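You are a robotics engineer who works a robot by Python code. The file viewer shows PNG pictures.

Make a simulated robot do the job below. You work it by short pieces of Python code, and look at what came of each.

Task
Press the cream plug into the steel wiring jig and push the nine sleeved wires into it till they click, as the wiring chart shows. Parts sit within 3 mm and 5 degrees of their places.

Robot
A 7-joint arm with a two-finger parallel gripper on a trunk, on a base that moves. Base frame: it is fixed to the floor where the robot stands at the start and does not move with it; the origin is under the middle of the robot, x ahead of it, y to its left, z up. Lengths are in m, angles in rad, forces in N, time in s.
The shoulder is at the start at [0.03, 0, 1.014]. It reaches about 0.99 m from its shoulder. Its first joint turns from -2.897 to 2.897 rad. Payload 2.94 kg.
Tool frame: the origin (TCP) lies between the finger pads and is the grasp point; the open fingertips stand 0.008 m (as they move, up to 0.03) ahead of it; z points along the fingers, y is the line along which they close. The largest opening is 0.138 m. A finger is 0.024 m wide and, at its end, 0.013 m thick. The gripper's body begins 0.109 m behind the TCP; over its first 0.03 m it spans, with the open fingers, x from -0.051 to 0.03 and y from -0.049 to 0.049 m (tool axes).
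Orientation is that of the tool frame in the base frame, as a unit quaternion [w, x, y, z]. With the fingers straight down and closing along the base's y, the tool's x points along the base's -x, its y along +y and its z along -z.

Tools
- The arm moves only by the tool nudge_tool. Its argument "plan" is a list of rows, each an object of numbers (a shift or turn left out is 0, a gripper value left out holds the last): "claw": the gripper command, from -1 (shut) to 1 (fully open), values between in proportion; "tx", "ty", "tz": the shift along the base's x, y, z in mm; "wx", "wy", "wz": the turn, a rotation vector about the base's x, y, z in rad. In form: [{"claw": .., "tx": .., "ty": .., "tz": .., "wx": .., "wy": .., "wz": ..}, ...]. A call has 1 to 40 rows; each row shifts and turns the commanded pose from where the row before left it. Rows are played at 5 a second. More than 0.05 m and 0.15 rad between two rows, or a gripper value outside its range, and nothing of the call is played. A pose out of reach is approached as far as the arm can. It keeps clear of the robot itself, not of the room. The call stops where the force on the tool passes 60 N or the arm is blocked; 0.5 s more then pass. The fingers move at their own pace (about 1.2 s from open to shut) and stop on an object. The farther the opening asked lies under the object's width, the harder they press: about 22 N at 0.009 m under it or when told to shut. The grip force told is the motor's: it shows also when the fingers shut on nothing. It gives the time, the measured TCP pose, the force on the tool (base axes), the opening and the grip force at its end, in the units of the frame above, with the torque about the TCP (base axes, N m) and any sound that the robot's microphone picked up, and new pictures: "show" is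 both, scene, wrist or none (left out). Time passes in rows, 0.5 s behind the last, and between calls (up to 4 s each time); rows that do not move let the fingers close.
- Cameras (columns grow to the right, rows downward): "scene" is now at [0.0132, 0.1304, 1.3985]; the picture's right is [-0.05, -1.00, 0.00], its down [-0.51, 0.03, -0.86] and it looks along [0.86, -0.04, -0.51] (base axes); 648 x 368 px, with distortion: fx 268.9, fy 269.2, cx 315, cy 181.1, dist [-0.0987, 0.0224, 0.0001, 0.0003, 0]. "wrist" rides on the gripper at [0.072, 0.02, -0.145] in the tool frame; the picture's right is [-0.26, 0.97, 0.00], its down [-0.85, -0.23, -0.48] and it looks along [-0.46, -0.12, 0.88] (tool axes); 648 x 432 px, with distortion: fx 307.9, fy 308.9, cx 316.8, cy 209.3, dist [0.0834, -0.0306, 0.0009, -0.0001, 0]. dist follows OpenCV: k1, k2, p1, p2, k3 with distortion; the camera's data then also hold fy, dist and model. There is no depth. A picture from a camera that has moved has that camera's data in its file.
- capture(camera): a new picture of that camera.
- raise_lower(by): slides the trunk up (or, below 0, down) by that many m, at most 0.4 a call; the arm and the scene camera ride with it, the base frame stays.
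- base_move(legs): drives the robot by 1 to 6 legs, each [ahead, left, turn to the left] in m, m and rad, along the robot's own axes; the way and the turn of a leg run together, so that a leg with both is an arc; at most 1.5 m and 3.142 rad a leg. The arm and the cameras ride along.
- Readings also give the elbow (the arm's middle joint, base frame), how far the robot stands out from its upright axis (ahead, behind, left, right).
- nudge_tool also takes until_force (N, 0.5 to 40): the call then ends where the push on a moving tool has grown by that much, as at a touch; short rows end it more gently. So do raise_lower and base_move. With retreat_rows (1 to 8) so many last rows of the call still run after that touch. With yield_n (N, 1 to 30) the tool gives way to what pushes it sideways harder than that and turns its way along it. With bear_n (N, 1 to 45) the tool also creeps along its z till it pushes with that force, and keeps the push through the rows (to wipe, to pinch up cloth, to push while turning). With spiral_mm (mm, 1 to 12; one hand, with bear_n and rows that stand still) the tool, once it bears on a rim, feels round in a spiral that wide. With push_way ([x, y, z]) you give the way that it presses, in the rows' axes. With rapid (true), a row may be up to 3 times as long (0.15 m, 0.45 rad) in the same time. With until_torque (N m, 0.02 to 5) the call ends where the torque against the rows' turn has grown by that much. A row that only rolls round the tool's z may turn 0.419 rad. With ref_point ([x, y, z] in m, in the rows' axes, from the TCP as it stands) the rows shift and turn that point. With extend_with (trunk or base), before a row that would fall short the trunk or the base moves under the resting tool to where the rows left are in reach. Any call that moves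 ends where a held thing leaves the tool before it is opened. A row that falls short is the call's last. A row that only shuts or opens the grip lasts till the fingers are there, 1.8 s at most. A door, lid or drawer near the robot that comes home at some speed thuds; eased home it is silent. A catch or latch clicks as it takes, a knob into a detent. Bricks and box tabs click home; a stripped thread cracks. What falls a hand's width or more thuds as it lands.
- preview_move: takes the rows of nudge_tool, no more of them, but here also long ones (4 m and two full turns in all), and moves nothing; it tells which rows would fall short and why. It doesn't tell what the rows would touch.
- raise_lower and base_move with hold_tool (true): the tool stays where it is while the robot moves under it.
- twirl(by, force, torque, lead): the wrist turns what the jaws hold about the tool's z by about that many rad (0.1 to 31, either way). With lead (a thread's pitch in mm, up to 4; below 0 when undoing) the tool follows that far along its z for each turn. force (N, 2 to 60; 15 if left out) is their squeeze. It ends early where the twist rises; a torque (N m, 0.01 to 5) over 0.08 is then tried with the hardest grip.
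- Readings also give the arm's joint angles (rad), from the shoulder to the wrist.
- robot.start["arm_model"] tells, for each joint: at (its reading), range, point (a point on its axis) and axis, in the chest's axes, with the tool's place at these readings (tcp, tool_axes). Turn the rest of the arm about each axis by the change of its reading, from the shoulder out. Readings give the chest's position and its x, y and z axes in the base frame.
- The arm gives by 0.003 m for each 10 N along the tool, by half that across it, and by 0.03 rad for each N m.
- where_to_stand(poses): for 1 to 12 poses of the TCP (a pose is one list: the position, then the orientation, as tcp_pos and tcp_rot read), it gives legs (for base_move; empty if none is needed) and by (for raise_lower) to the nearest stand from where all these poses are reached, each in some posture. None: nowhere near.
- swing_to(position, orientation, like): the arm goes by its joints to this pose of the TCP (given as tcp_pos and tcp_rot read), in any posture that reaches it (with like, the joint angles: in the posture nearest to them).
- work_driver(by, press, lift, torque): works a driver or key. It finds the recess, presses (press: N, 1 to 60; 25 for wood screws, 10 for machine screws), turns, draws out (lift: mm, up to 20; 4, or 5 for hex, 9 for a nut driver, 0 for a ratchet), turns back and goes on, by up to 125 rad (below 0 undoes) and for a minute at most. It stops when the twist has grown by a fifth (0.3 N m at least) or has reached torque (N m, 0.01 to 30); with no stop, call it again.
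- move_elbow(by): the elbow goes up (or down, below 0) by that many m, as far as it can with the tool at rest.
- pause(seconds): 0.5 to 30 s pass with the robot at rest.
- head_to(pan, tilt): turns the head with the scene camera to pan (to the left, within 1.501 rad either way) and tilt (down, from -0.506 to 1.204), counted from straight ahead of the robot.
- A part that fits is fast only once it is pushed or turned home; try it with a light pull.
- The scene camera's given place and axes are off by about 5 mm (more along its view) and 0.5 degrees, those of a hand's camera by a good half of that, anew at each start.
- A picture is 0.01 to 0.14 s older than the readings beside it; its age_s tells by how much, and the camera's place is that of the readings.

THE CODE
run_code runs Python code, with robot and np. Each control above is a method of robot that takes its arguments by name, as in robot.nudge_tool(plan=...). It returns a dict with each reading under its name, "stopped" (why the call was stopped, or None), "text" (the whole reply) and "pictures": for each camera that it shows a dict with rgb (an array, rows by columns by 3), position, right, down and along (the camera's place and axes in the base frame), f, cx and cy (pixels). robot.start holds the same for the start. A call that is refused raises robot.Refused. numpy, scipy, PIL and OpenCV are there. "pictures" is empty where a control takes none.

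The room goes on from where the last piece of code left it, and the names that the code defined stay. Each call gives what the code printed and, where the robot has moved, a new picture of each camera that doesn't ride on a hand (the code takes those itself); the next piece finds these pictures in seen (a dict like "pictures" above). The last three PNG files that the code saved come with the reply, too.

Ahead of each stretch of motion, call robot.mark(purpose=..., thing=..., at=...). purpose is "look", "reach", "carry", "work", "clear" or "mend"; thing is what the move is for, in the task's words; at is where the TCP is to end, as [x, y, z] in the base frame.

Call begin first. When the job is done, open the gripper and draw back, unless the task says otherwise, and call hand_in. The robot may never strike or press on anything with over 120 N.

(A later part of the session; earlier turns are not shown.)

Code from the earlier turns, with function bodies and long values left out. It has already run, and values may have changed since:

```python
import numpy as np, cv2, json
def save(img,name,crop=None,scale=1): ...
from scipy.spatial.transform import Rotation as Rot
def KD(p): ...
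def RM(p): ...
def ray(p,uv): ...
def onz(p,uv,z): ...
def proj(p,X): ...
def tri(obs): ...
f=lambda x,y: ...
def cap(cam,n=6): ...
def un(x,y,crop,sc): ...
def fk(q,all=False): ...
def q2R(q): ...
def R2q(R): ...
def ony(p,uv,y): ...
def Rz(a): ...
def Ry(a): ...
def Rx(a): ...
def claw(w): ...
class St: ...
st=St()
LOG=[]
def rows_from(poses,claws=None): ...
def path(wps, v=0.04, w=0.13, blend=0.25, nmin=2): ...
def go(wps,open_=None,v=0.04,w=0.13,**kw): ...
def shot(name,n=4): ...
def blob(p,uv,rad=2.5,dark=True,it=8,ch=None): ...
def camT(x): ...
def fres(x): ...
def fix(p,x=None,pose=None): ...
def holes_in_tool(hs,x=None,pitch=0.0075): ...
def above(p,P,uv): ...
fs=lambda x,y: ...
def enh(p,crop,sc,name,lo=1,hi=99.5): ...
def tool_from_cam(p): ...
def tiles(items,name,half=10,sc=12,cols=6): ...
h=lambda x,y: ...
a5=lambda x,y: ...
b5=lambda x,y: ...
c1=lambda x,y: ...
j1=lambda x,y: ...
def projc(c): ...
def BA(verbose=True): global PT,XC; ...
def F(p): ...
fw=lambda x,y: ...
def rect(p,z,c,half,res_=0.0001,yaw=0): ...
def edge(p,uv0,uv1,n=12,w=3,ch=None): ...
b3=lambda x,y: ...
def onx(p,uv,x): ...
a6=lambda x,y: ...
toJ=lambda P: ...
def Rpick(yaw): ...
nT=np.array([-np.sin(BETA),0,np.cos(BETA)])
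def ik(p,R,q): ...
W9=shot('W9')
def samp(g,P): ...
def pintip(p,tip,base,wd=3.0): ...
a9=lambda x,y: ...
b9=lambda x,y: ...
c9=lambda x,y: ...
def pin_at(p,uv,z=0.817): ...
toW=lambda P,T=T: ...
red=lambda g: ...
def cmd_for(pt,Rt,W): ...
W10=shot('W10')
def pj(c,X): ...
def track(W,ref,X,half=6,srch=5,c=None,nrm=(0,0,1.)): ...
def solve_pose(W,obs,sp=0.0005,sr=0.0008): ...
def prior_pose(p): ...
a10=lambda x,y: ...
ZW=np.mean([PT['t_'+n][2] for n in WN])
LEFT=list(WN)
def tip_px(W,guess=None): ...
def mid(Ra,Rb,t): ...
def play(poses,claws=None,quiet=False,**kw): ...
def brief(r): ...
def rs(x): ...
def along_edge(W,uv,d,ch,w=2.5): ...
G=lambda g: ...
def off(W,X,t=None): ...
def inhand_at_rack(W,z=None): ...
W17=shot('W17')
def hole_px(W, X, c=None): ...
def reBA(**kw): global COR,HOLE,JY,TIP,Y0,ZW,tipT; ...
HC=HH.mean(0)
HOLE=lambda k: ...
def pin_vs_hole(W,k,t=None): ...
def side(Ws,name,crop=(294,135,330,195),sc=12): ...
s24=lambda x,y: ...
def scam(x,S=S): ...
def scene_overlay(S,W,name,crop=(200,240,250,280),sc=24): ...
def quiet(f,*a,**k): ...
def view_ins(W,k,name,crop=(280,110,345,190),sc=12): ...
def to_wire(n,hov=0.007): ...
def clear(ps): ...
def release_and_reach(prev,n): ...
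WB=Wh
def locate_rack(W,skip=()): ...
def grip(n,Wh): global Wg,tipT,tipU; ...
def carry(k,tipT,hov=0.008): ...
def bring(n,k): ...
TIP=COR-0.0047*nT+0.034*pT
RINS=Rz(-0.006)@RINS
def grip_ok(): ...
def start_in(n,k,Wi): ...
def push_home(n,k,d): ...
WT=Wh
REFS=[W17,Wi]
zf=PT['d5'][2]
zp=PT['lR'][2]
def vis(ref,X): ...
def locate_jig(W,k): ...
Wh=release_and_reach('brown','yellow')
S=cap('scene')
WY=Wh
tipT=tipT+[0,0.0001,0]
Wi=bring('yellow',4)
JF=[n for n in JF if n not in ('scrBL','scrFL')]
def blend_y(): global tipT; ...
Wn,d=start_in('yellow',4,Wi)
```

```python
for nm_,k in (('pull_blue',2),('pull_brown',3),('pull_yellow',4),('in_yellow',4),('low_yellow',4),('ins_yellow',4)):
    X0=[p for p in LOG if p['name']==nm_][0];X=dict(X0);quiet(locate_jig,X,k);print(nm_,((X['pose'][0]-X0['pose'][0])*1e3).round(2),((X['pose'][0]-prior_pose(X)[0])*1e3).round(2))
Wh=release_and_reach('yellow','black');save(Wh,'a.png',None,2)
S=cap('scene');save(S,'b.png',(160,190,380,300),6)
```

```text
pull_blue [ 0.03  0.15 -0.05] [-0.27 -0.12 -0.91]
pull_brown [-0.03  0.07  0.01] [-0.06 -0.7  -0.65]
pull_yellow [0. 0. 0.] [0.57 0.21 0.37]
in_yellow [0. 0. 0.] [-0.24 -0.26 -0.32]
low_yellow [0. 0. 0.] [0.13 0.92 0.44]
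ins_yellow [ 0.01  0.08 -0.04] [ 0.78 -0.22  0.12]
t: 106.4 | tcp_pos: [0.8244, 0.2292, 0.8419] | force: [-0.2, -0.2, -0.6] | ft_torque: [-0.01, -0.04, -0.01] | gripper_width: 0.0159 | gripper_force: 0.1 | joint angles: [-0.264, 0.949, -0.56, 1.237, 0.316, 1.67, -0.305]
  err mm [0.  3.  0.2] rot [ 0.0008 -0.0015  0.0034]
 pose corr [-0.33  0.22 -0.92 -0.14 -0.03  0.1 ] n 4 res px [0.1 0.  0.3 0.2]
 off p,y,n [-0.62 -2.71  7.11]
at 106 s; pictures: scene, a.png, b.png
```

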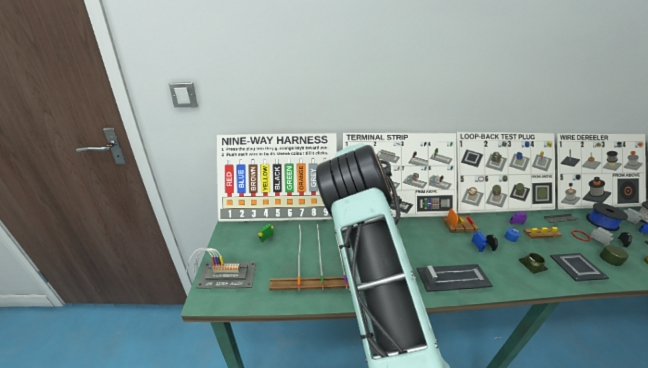

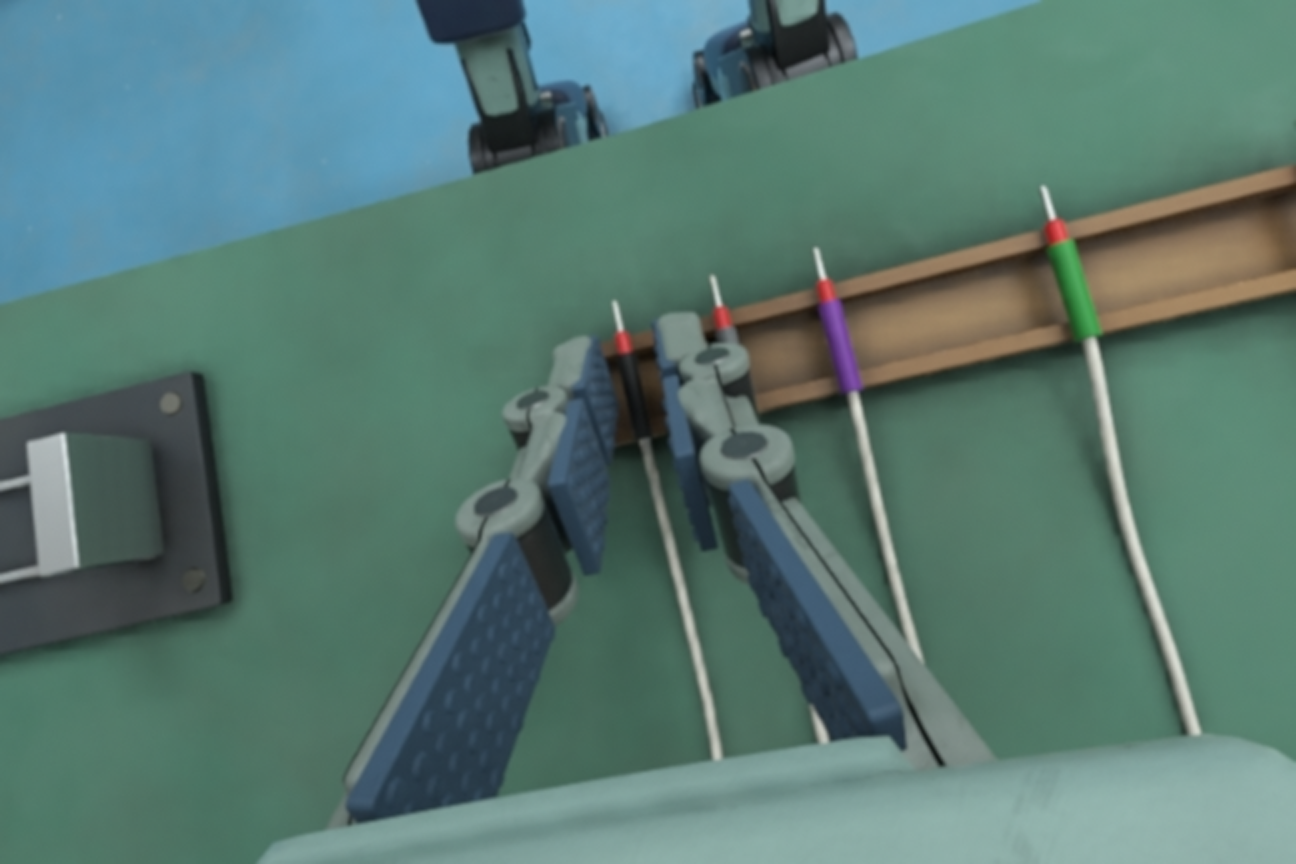

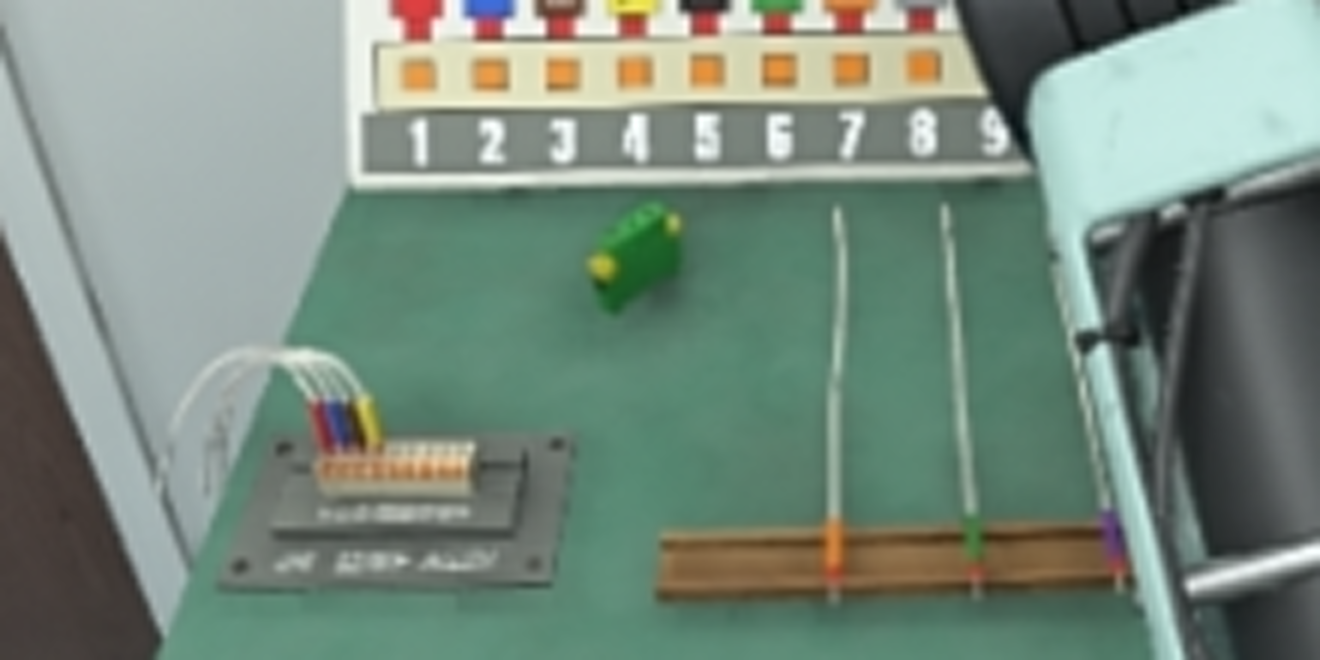

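```python
WK=Wh
for n,uv in dict(ts1=h(170,403),ts2=h(194,580),ts3=h(193,376),ts4=h(221,600)).items(): PT[n]=onz(F(WK),uv,PT['scrBR'][2])
print(np.linalg.norm(PT['ts1']-PT['ts2']))
RF={n:[W9,WY] for n in ['scrFR','plFR']};RF.update({n:[W9] for n in ['scrBR','plBR','d7','lR']});RF.update({n:[WK] for n in ['ts1','ts2','ts3','ts4']});RF.update({n:[W9,WB,WY] for n in ['rkFL','rkBL','rkFR','rkBR']})
def locate_rack(W,skip=()):
    obs=[];nm=[]
    for n in LEFT:
        if n in skip: continue
        u,sc=track(W,WB,PT['t_'+n],5)
        if u is not None and sc>0.9: obs.append((PT['t_'+n],pin_at(W,u,ZW),0.18));nm.append(n)
    for n,refs in RF.items():
        u,sc=max([track(W,ref,PT[n],7) for ref in refs],key=lambda a:a[1])
        if u is not None and sc>0.93: obs.append((PT[n],u,0.35));nm.append(n)
    solve_pose(W,obs);print(nm)
grip('black',Wh)
assert grip_ok()
tipT=tipT+[0,0.0001,0];blend_y()
Wi=bring('black',5)
```

```text
0.06117941566293816
t: 107.6 | tcp_pos: [0.8247, 0.2258, 0.834] | force: [-0.2, 0.0, 0.5] | mean force: [-0.17, 0.16, 0.02] | ft_torque: [0.01, 0.01, 0.01] | gripper_width: 0.0059 | gripper_force: 21.0 | joint angles: [-0.255, 0.963, -0.557, 1.234, 0.316, 1.658, -0.312]
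  err mm [-0.2  2.4 -0.5] rot [ 0.0019 -0.0042  0.0072]
 pose corr [-0.08 -0.65 -0.29 -0.37 -0.05  0.14] n 7 res px [0.1 0.3 0.3 0.2 0.2 0.2 0.2]
['green', 'purple', 'grey', 'ts1', 'ts2', 'ts3', 'ts4']
 off p,y,n [ 0.33  1.61 -0.58]
 tip px [308.25 143.98] off p,y,n [ 0.27 -0.27 -0.58] by parallax n -2.54
21 every row is in reach
t: 112.5 | tcp_pos: [0.8775, 0.5897, 0.8764] | force: [0.5, -0.4, -0.2] | ft_torque: [0.05, -0.01, 0.01] | gripper_width: 0.0059 | gripper_force: 21.5 | joint angles: [-0.218, 0.668, 0.002, 1.766, 1.293, 0.984, -2.286]
  err mm [ 0.8  0.5 -2.2] rot [ 0.0052 -0.0055 -0.    ]
 pose corr [-0.62  0.91  0.23  0.77  0.55 -0.28] n 15 res px [0.1 0.1 0.1 0.  0.  0.1 0.1 0.1 0.  0.  0.  0.3 0.1 0.1 0.1]
['d1', 'd2', 'd5', 'd7', 'd9', 'lW', 'lR', 'lE', 'lA', 'lS', 'lY', 'scrBR']
 pin-hole (away,left,up) mm [0.57 1.69 6.84] axis [ 0.005  0.007 -1.   ]
at 113 s; pictures: scene, a.png, c.png, b.png
```

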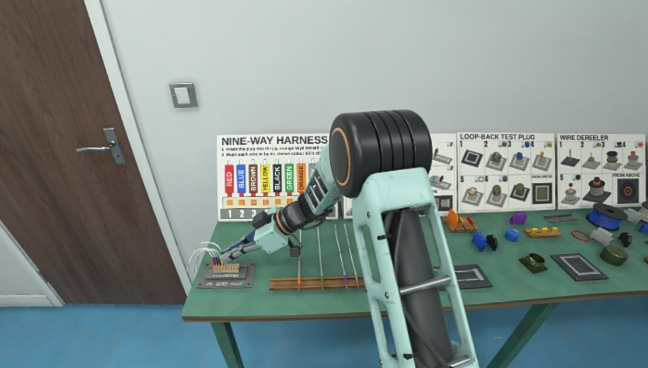

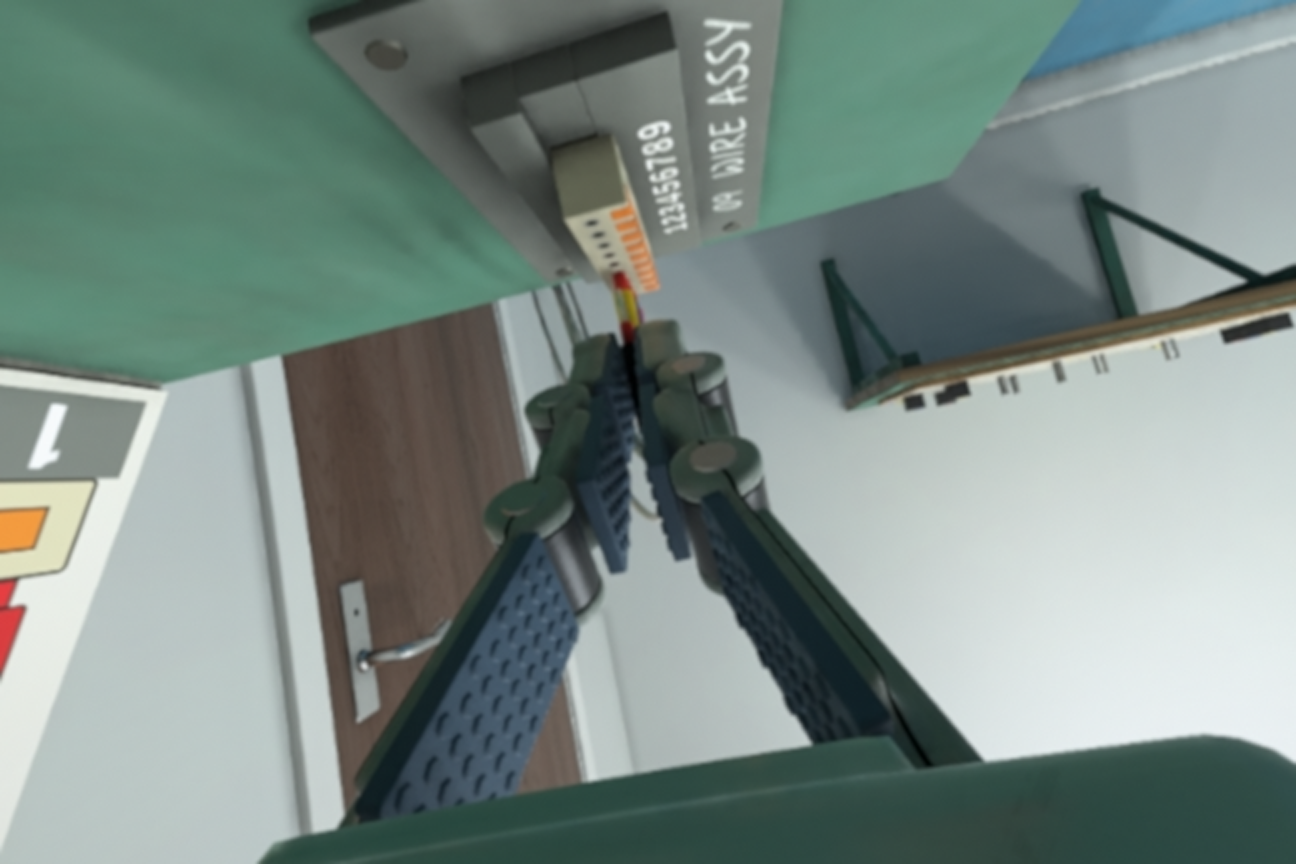

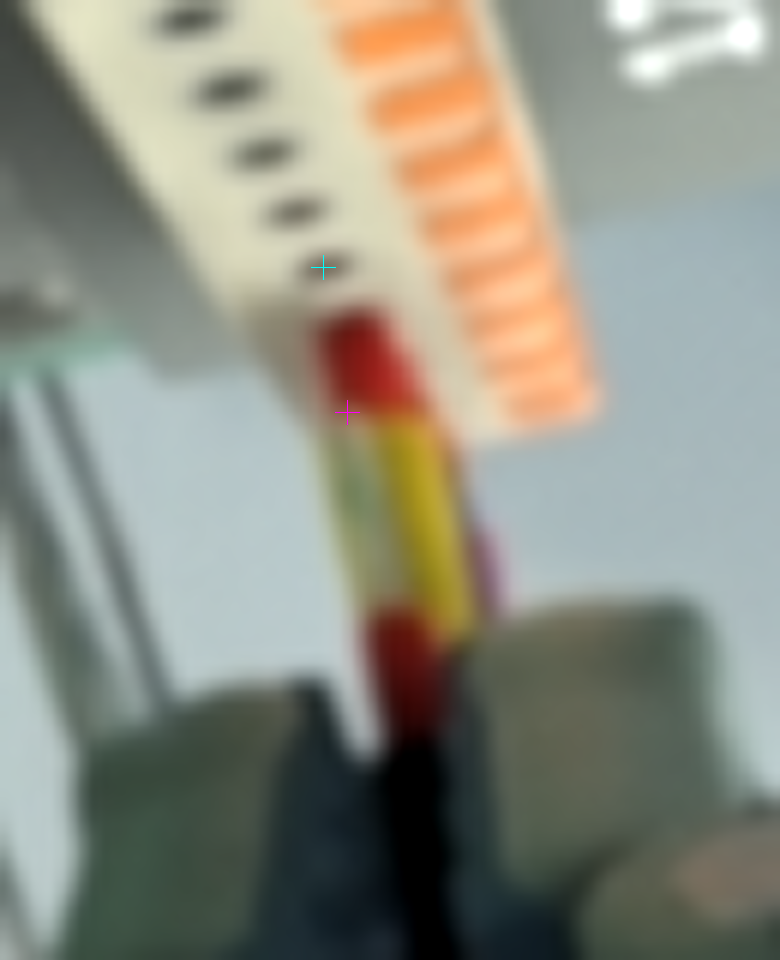

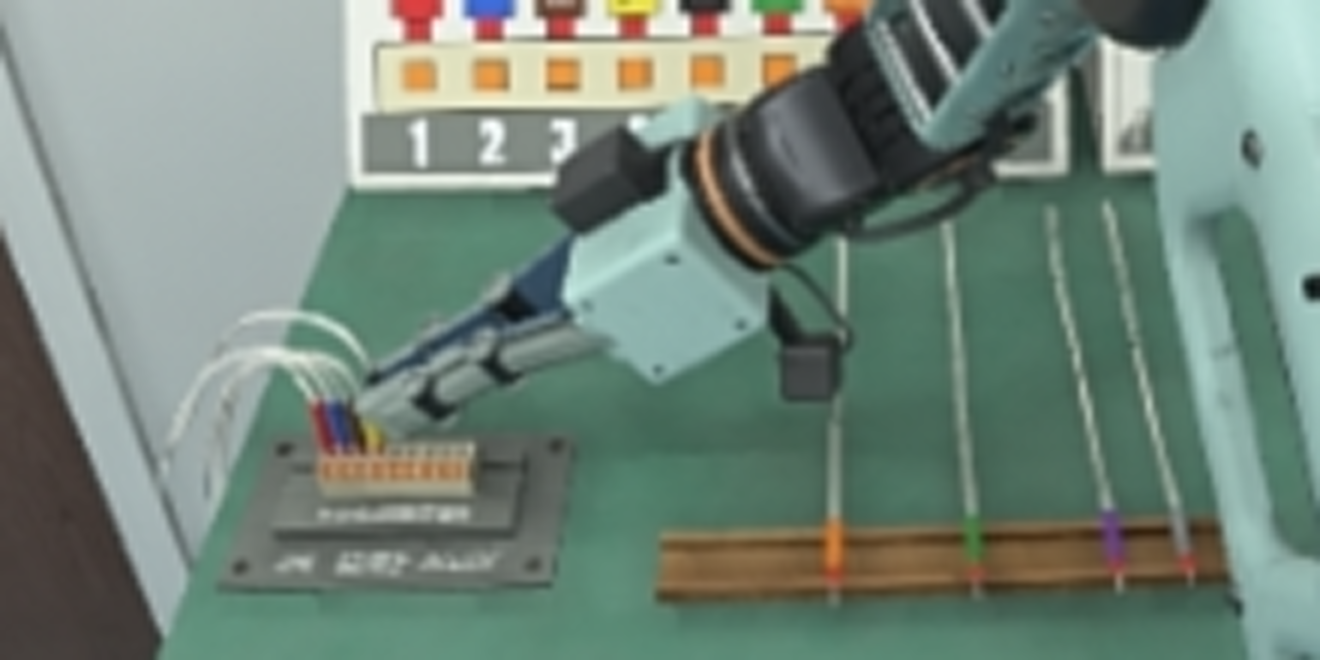

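```python
tipT=tipT+0.0003*nT
Wn,d=start_in('black',5,Wi)
if d[2]<-0.0018: push_home('black',5,d)
```

```text
pin-hole (away,left,up) mm [-0.22  0.22  2.16] axis [ 0.004  0.008 -1.   ]
t: 114.5 | tcp_pos: [0.876, 0.5885, 0.8659] | force: [-0.5, 0.8, 3.0] | ft_torque: [0.02, 0.01, -0.02] | gripper_width: 0.0059 | gripper_force: 21.1 | joint angles: [-0.211, 0.688, 0.009, 1.772, 1.307, 0.979, -2.316]
  err mm [-0.2  1.4 -0.9] rot [ 0.0096 -0.0063 -0.0019]
 pin-hole (away,left,up) mm [-0.01 -0.05 -3.57] axis [ 0.005  0.011 -1.   ]
t: 115.9 | tcp_pos: [0.876, 0.5887, 0.86] | force: [-0.9, -0.9, 6.0] | ft_torque: [0.09, 0.04, 0.03] | gripper_width: 0.0059 | gripper_force: 21.4 | joint angles: [-0.206, 0.705, 0.014, 1.77, 1.314, 0.976, -2.339] | heard: snap
  err mm [-0.2  1.6  2.3] rot [ 0.0114 -0.0082 -0.0013]
 pin-hole (away,left,up) mm [  0.04  -0.03 -11.06] axis [ 0.007  0.012 -1.   ]
t: 117.8 | tcp_pos: [0.876, 0.589, 0.8601] | force: [1.5, 3.8, -2.8] | mean force: [1.05, 2.6, -2.83] | ft_torque: [0.02, -0.02, -0.03] | gripper_width: 0.0059 | gripper_force: 21.2 | joint angles: [-0.208, 0.7, 0.012, 1.772, 1.309, 0.972, -2.328]
  err mm [-0.2  1.9 -2.4] rot [ 0.0014 -0.0054  0.    ]
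 pin-hole (away,left,up) mm [ -0.05   0.01 -11.09] axis [ 0.004  0.004 -1.   ]
HOLDS
at 118 s; pictures: scene, a.png, b.png
```

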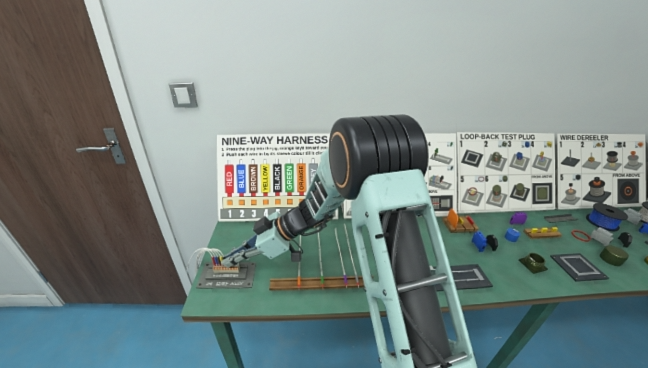

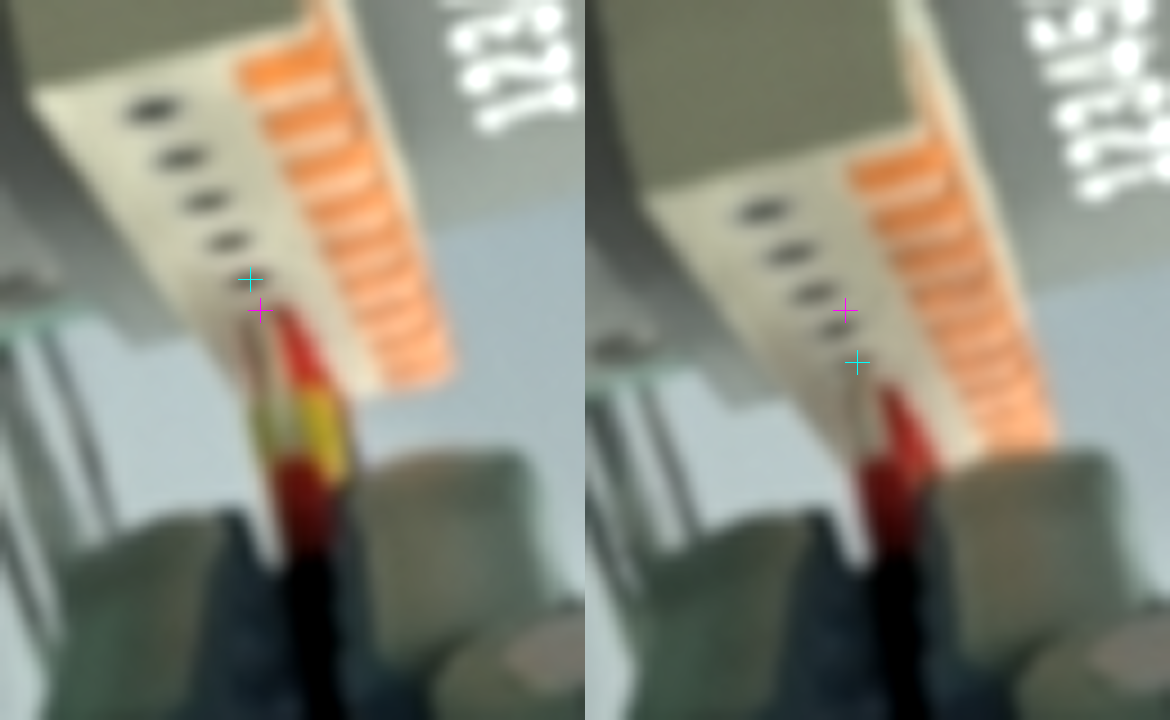

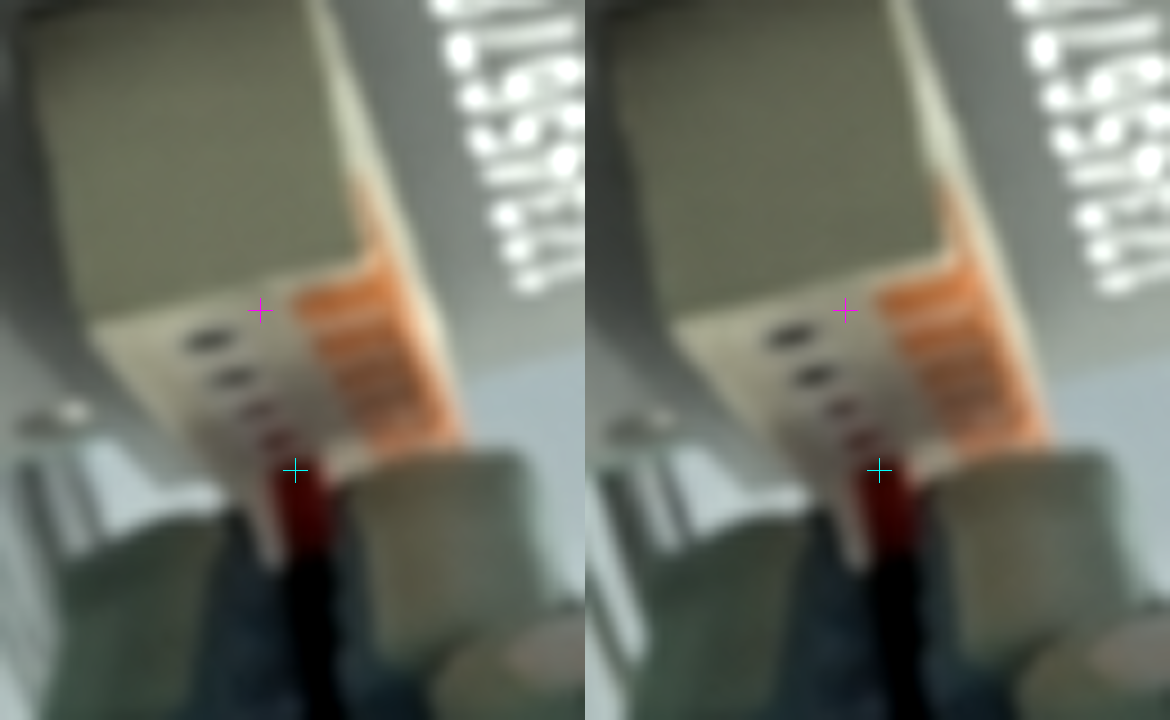

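```python
st.p=st.p+[0,0.0015,-0.0005]
Wh=release_and_reach('black','green');save(Wh,'a.png',None,2)
S=cap('scene');save(S,'b.png',(160,190,380,300),6)
```

```text
t: 123.3 | tcp_pos: [0.8301, 0.3496, 0.8404] | force: [0.4, -0.6, 0.4] | ft_torque: [0.02, 0.02, -0.02] | gripper_width: 0.0159 | gripper_force: 0.2 | joint angles: [-0.459, 0.965, -0.571, 1.213, 0.433, 1.703, -0.138]
  err mm [-0.6 -0.4 -1.3] rot [-0.0001 -0.0078  0.0078]
 pose corr [-0.57 -0.69 -0.38 -0.14  0.02 -0.04] n 8 res px [0.1 0.1 0.1 0.1 0.3 0.3 0.3 0.3]
['orange', 'green', 'purple', 'grey', 'rkFL', 'rkBL', 'rkFR', 'rkBR']
 off p,y,n [-0.76  1.19  6.  ]
at 123 s; pictures: scene, a.png, b.png
```

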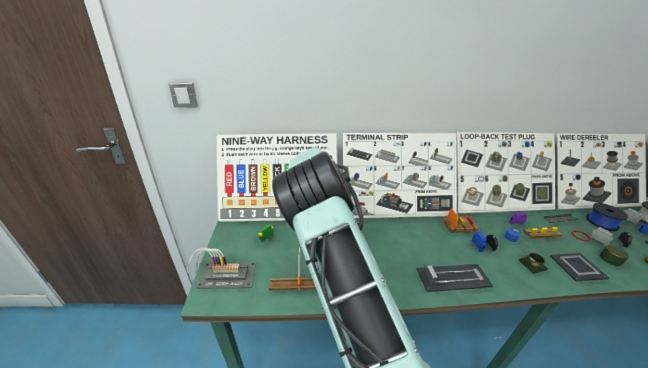

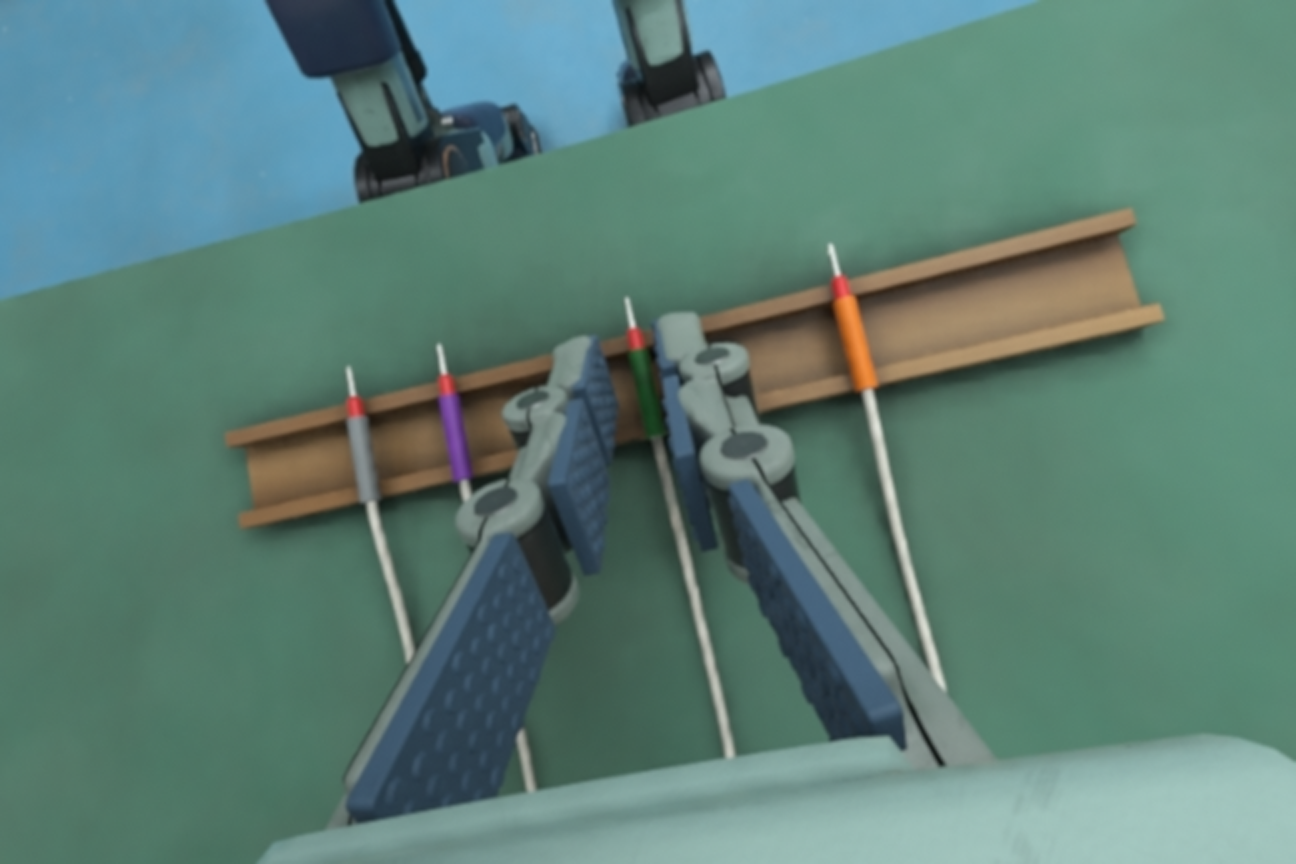

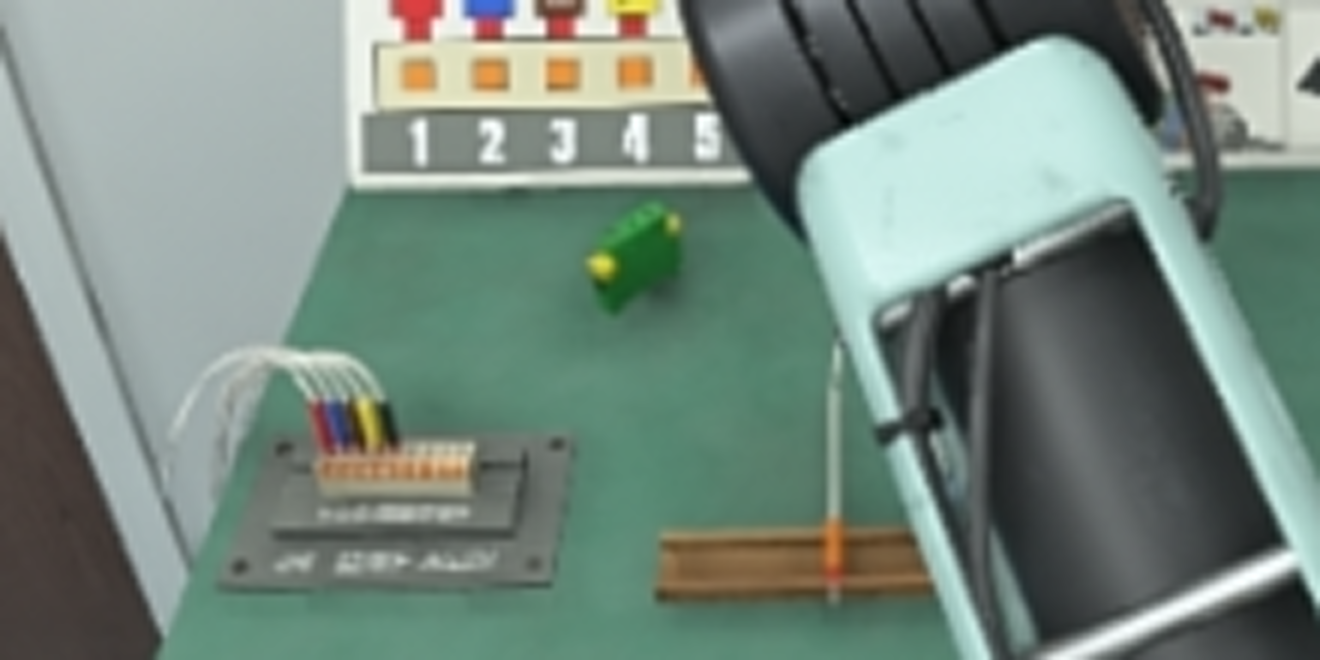

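```python
WG=Wh
RFs=dict(RF);RF={};locate_rack(WG);RF=RFs
for n in ['rkFL','rkBL','rkFR','rkBR']:
    u=pj(F(WG),PT[n])[0];ob=[(F(WG),u)]
    for W in (WY,WB,W10,W9):
        uu,sc=track(W,WG,PT[n],6,3)
        if uu is not None and sc>0.95: ob.append((F(W),uu))
    X,e=tri(ob);print(n,((X-PT[n])*1e3).round(2),np.array(e));PT[n]=onz(F(WG),u,ZW-0.0035);RF[n]=[WG]
def carry(k,tipT,hov=0.008):
    ph=HOLE(k)+[0,-0.0007,hov]-RINS@tipT;y0=st.p[1]
    wps=[(st.p+[-0.003,0,0.06],st.R),([0.825,y0+0.06*(ph[1]-y0),1.025],mid(st.R,RINS,0.33)),([0.845,y0+0.75*(ph[1]-y0),1.0],mid(st.R,RINS,0.78)),(ph+[0,-0.008,0.035],RINS),(ph,RINS)]
    return path(wps,v=0.038)
grip('green',Wh)
assert grip_ok()
tipT=tipT+[0,0.0001,0]+0.0003*nT;blend_y()
Wi=bring('green',6)
```

```text
pose corr [-0.55 -0.69 -0.35 -0.03  0.   -0.14] n 4 res px [0.1 0.1 0.1 0.1]
['orange', 'green', 'purple', 'grey']
rkFL [-0.02 -0.12 -0.06] [0.13 0.05 0.16 0.1 ]
rkBL [ 0.01 -0.2   0.26] [0.03 0.05 0.04]
rkFR [-0.03 -0.21 -0.16] [0.06 0.1  0.12]
rkBR [-0.14 -0.99 -1.18] [0.03 0.03 0.06]
t: 124.5 | tcp_pos: [0.8305, 0.3498, 0.8343] | force: [0.5, 0.1, -0.2] | mean force: [0.09, 0.14, -0.19] | ft_torque: [0.02, 0.0, 0.0] | gripper_width: 0.0062 | gripper_force: 21.1 | joint angles: [-0.454, 0.981, -0.564, 1.204, 0.44, 1.703, -0.129]
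  err mm [-1.2 -1.1 -1.1] rot [ 0.0019 -0.006   0.0069]
 pose corr [-0.31  0.09  0.37 -0.2   0.01 -0.12] n 7 res px [0.  0.  0.3 0.1 0.1 0.3 0.3]
['orange', 'purple', 'grey', 'rkFL', 'rkBL', 'rkFR', 'rkBR']
 off p,y,n [-0.69 -0.43  0.05]
 tip px [308.63 144.97] off p,y,n [-0.16 -0.24  0.05] by parallax n -1.63
21 every row is in reach
t: 129.2 | tcp_pos: [0.8761, 0.5772, 0.879] | force: [0.0, -0.3, 0.4] | ft_torque: [0.01, -0.03, 0.01] | gripper_width: 0.0062 | gripper_force: 20.8 | joint angles: [-0.291, 0.668, -0.126, 1.77, 1.333, 1.065, -2.307]
  err mm [-0.1 -2.8  0.8] rot [ 0.0065 -0.0018  0.0019]
 pose corr [ 0.93  0.21 -0.29  0.2   0.13 -0.06] n 14 res px [0.1 0.1 0.1 0.1 0.  0.2 0.1 0.1 0.  0.  0.  0.5 0.1 0.1]
['d1', 'd2', 'd5', 'd7', 'd9', 'lW', 'lR', 'lE', 'lA', 'lS', 'lY', 'scrBR']
 pin-hole (away,left,up) mm [ 0.36 -2.71  8.69] axis [ 0.001  0.007 -1.   ]
at 130 s; pictures: scene, a.png, c.png, b.png
```

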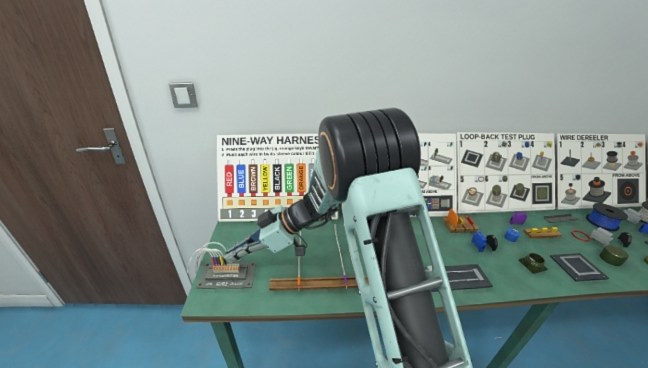

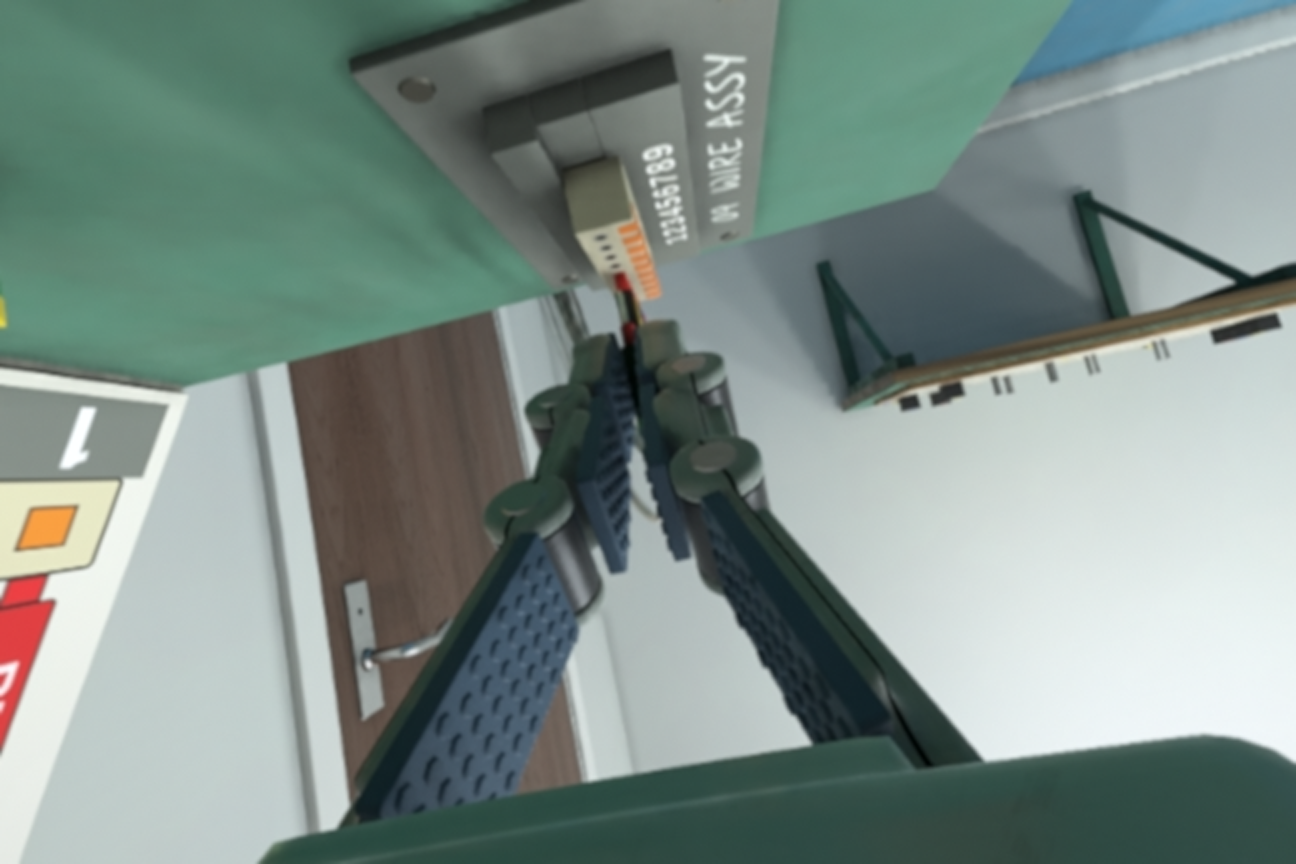

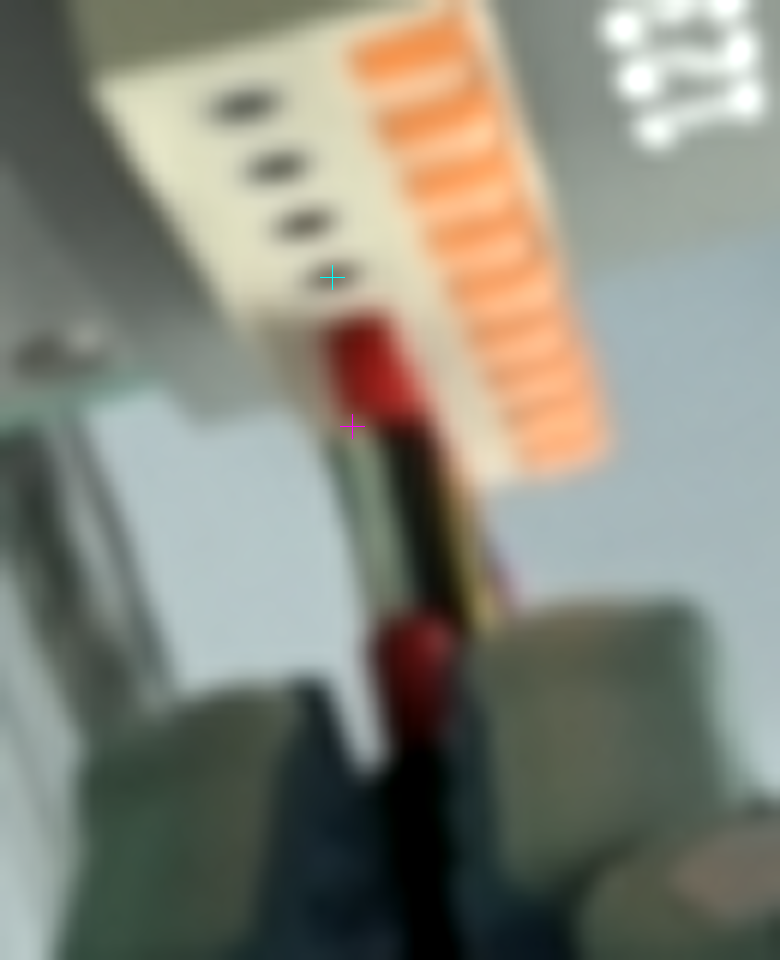

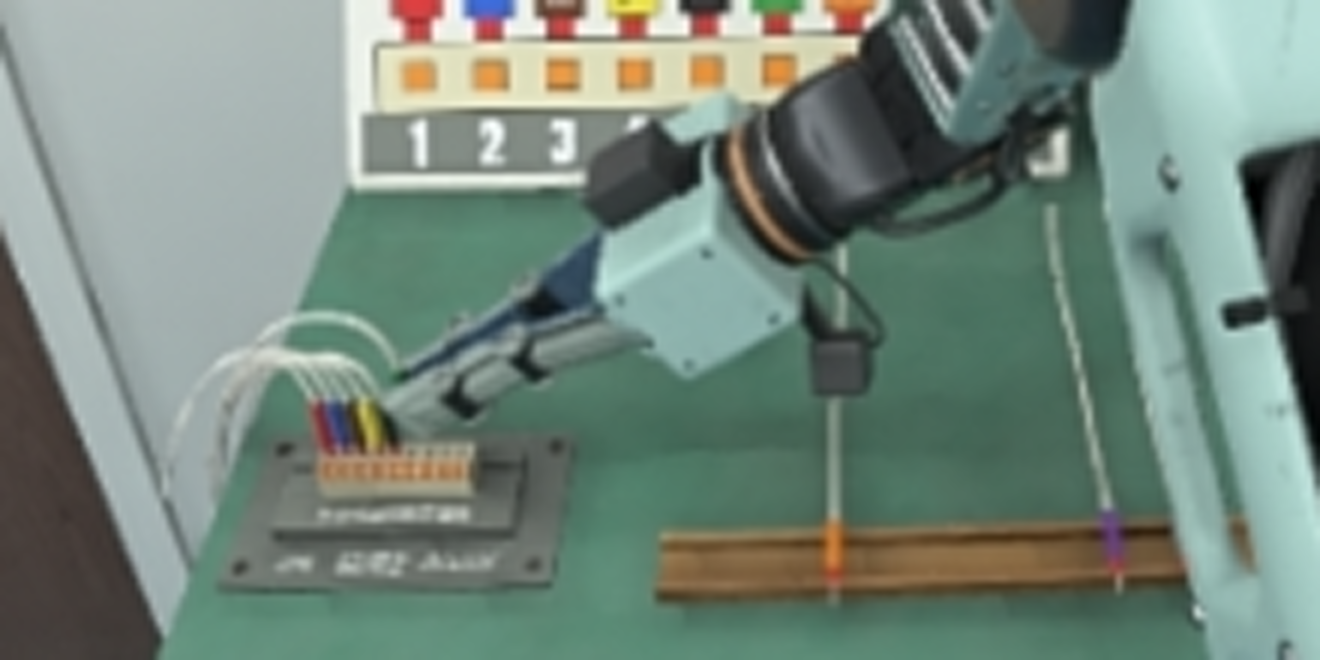

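```python
tipT=tipT+0.00015*nT;REFS.append(Wi)
Wn,d=start_in('green',6,Wi)
if d[2]<-0.0018: push_home('green',6,d)
```

```text
pin-hole (away,left,up) mm [-0.46 -0.07  1.24] axis [ 0.008  0.006 -1.   ]
t: 132.0 | tcp_pos: [0.8766, 0.581, 0.8663] | force: [0.2, -0.2, 2.2] | ft_torque: [0.04, 0.0, -0.01] | gripper_width: 0.0062 | gripper_force: 20.8 | joint angles: [-0.291, 0.691, -0.115, 1.775, 1.354, 1.047, -2.344]
  err mm [ 0.2 -1.6  0.9] rot [ 0.0095 -0.0089  0.0031]
 pin-hole (away,left,up) mm [ 0.2   1.08 -3.53] axis [ 0.008  0.009 -1.   ]
t: 133.5 | tcp_pos: [0.8761, 0.5811, 0.8575] | force: [-0.6, -2.6, 7.3] | ft_torque: [0.12, 0.07, 0.03] | gripper_width: 0.0062 | gripper_force: 20.9 | joint angles: [-0.286, 0.707, -0.108, 1.775, 1.363, 1.044, -2.363] | heard: snap
  err mm [-0.3 -1.5  1.6] rot [ 0.0094 -0.0114  0.0018]
 pin-hole (away,left,up) mm [  0.17   0.88 -11.1 ] axis [ 0.008  0.011 -1.   ]
t: 134.4 | tcp_pos: [0.8762, 0.5815, 0.8578] | force: [-1.6, -2.1, -5.3] | mean force: [-0.49, -1.83, -4.11] | ft_torque: [-0.17, 0.05, 0.0] | gripper_width: 0.0062 | gripper_force: 21.0 | joint angles: [-0.291, 0.7, -0.112, 1.775, 1.353, 1.037, -2.347]
  err mm [-0.2 -1.1 -3.5] rot [-0.0012 -0.0067  0.0025]
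 pin-hole (away,left,up) mm [  0.14   0.82 -11.08] axis [ 0.006 -0.001 -1.   ]
HOLDS
at 134 s; pictures: scene, a.png, b.png
```

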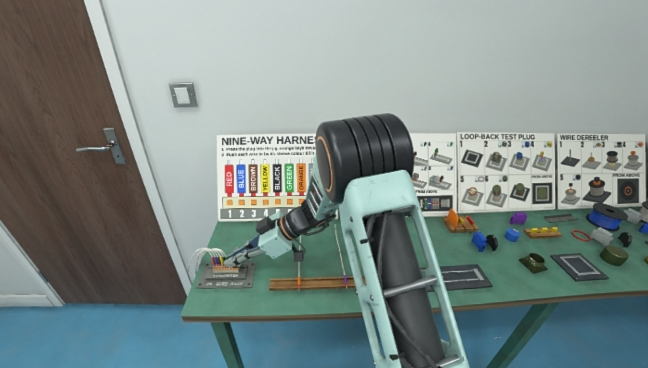

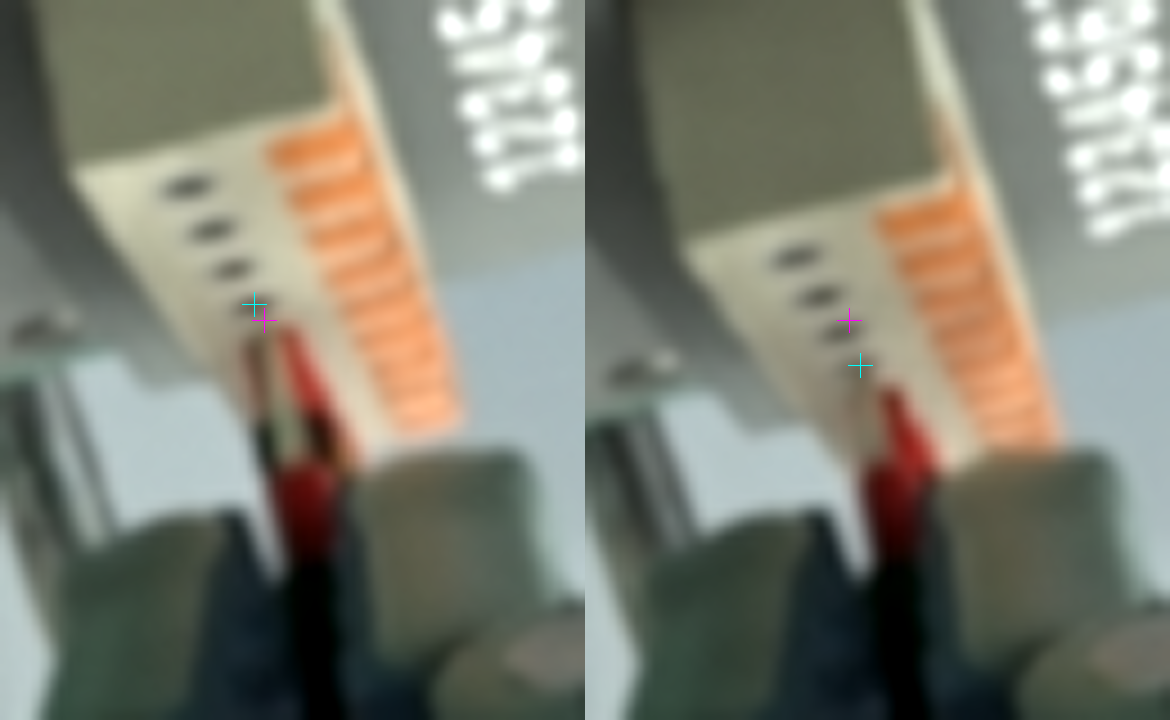

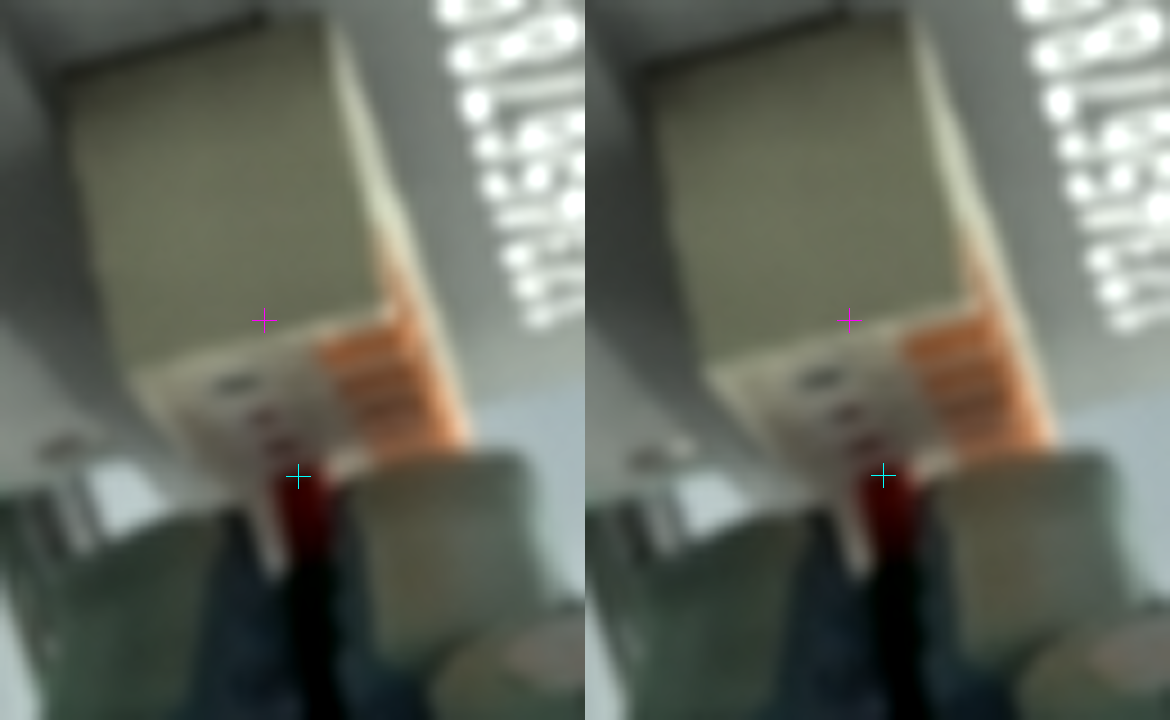

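```python
st.p=st.p+[0,-0.001,0];st.R=Rot.from_rotvec([0.002,-0.005,0.003]).as_matrix()@st.R
Wh=release_and_reach('green','orange');save(Wh,'a.png',None,2)
S=cap('scene');save(S,'b.png',(160,190,380,300),6)
```

```text
t: 140.3 | tcp_pos: [0.8347, 0.4117, 0.8418] | force: [-0.2, 0.2, -0.8] | ft_torque: [-0.02, -0.02, 0.0] | gripper_width: 0.0156 | gripper_force: 0.1 | joint angles: [-0.562, 1.018, -0.625, 1.134, 0.543, 1.763, -0.051]
  err mm [ 0.8 -0.3  0.1] rot [-0.003  -0.0033 -0.0017]
 pose corr [-0.76  0.45 -0.16  0.45 -0.25  0.15] n 10 res px [0.1 0.1 0.1 0.4 0.3 0.2 0.2 0.5 0.2 0.3]
['orange', 'purple', 'grey', 'scrFR', 'plFR', 'plBR', 'rkFL', 'rkBL', 'rkFR', 'rkBR']
 off p,y,n [-0.3  -0.39  7.62]
at 140 s; pictures: scene, a.png, b.png
```

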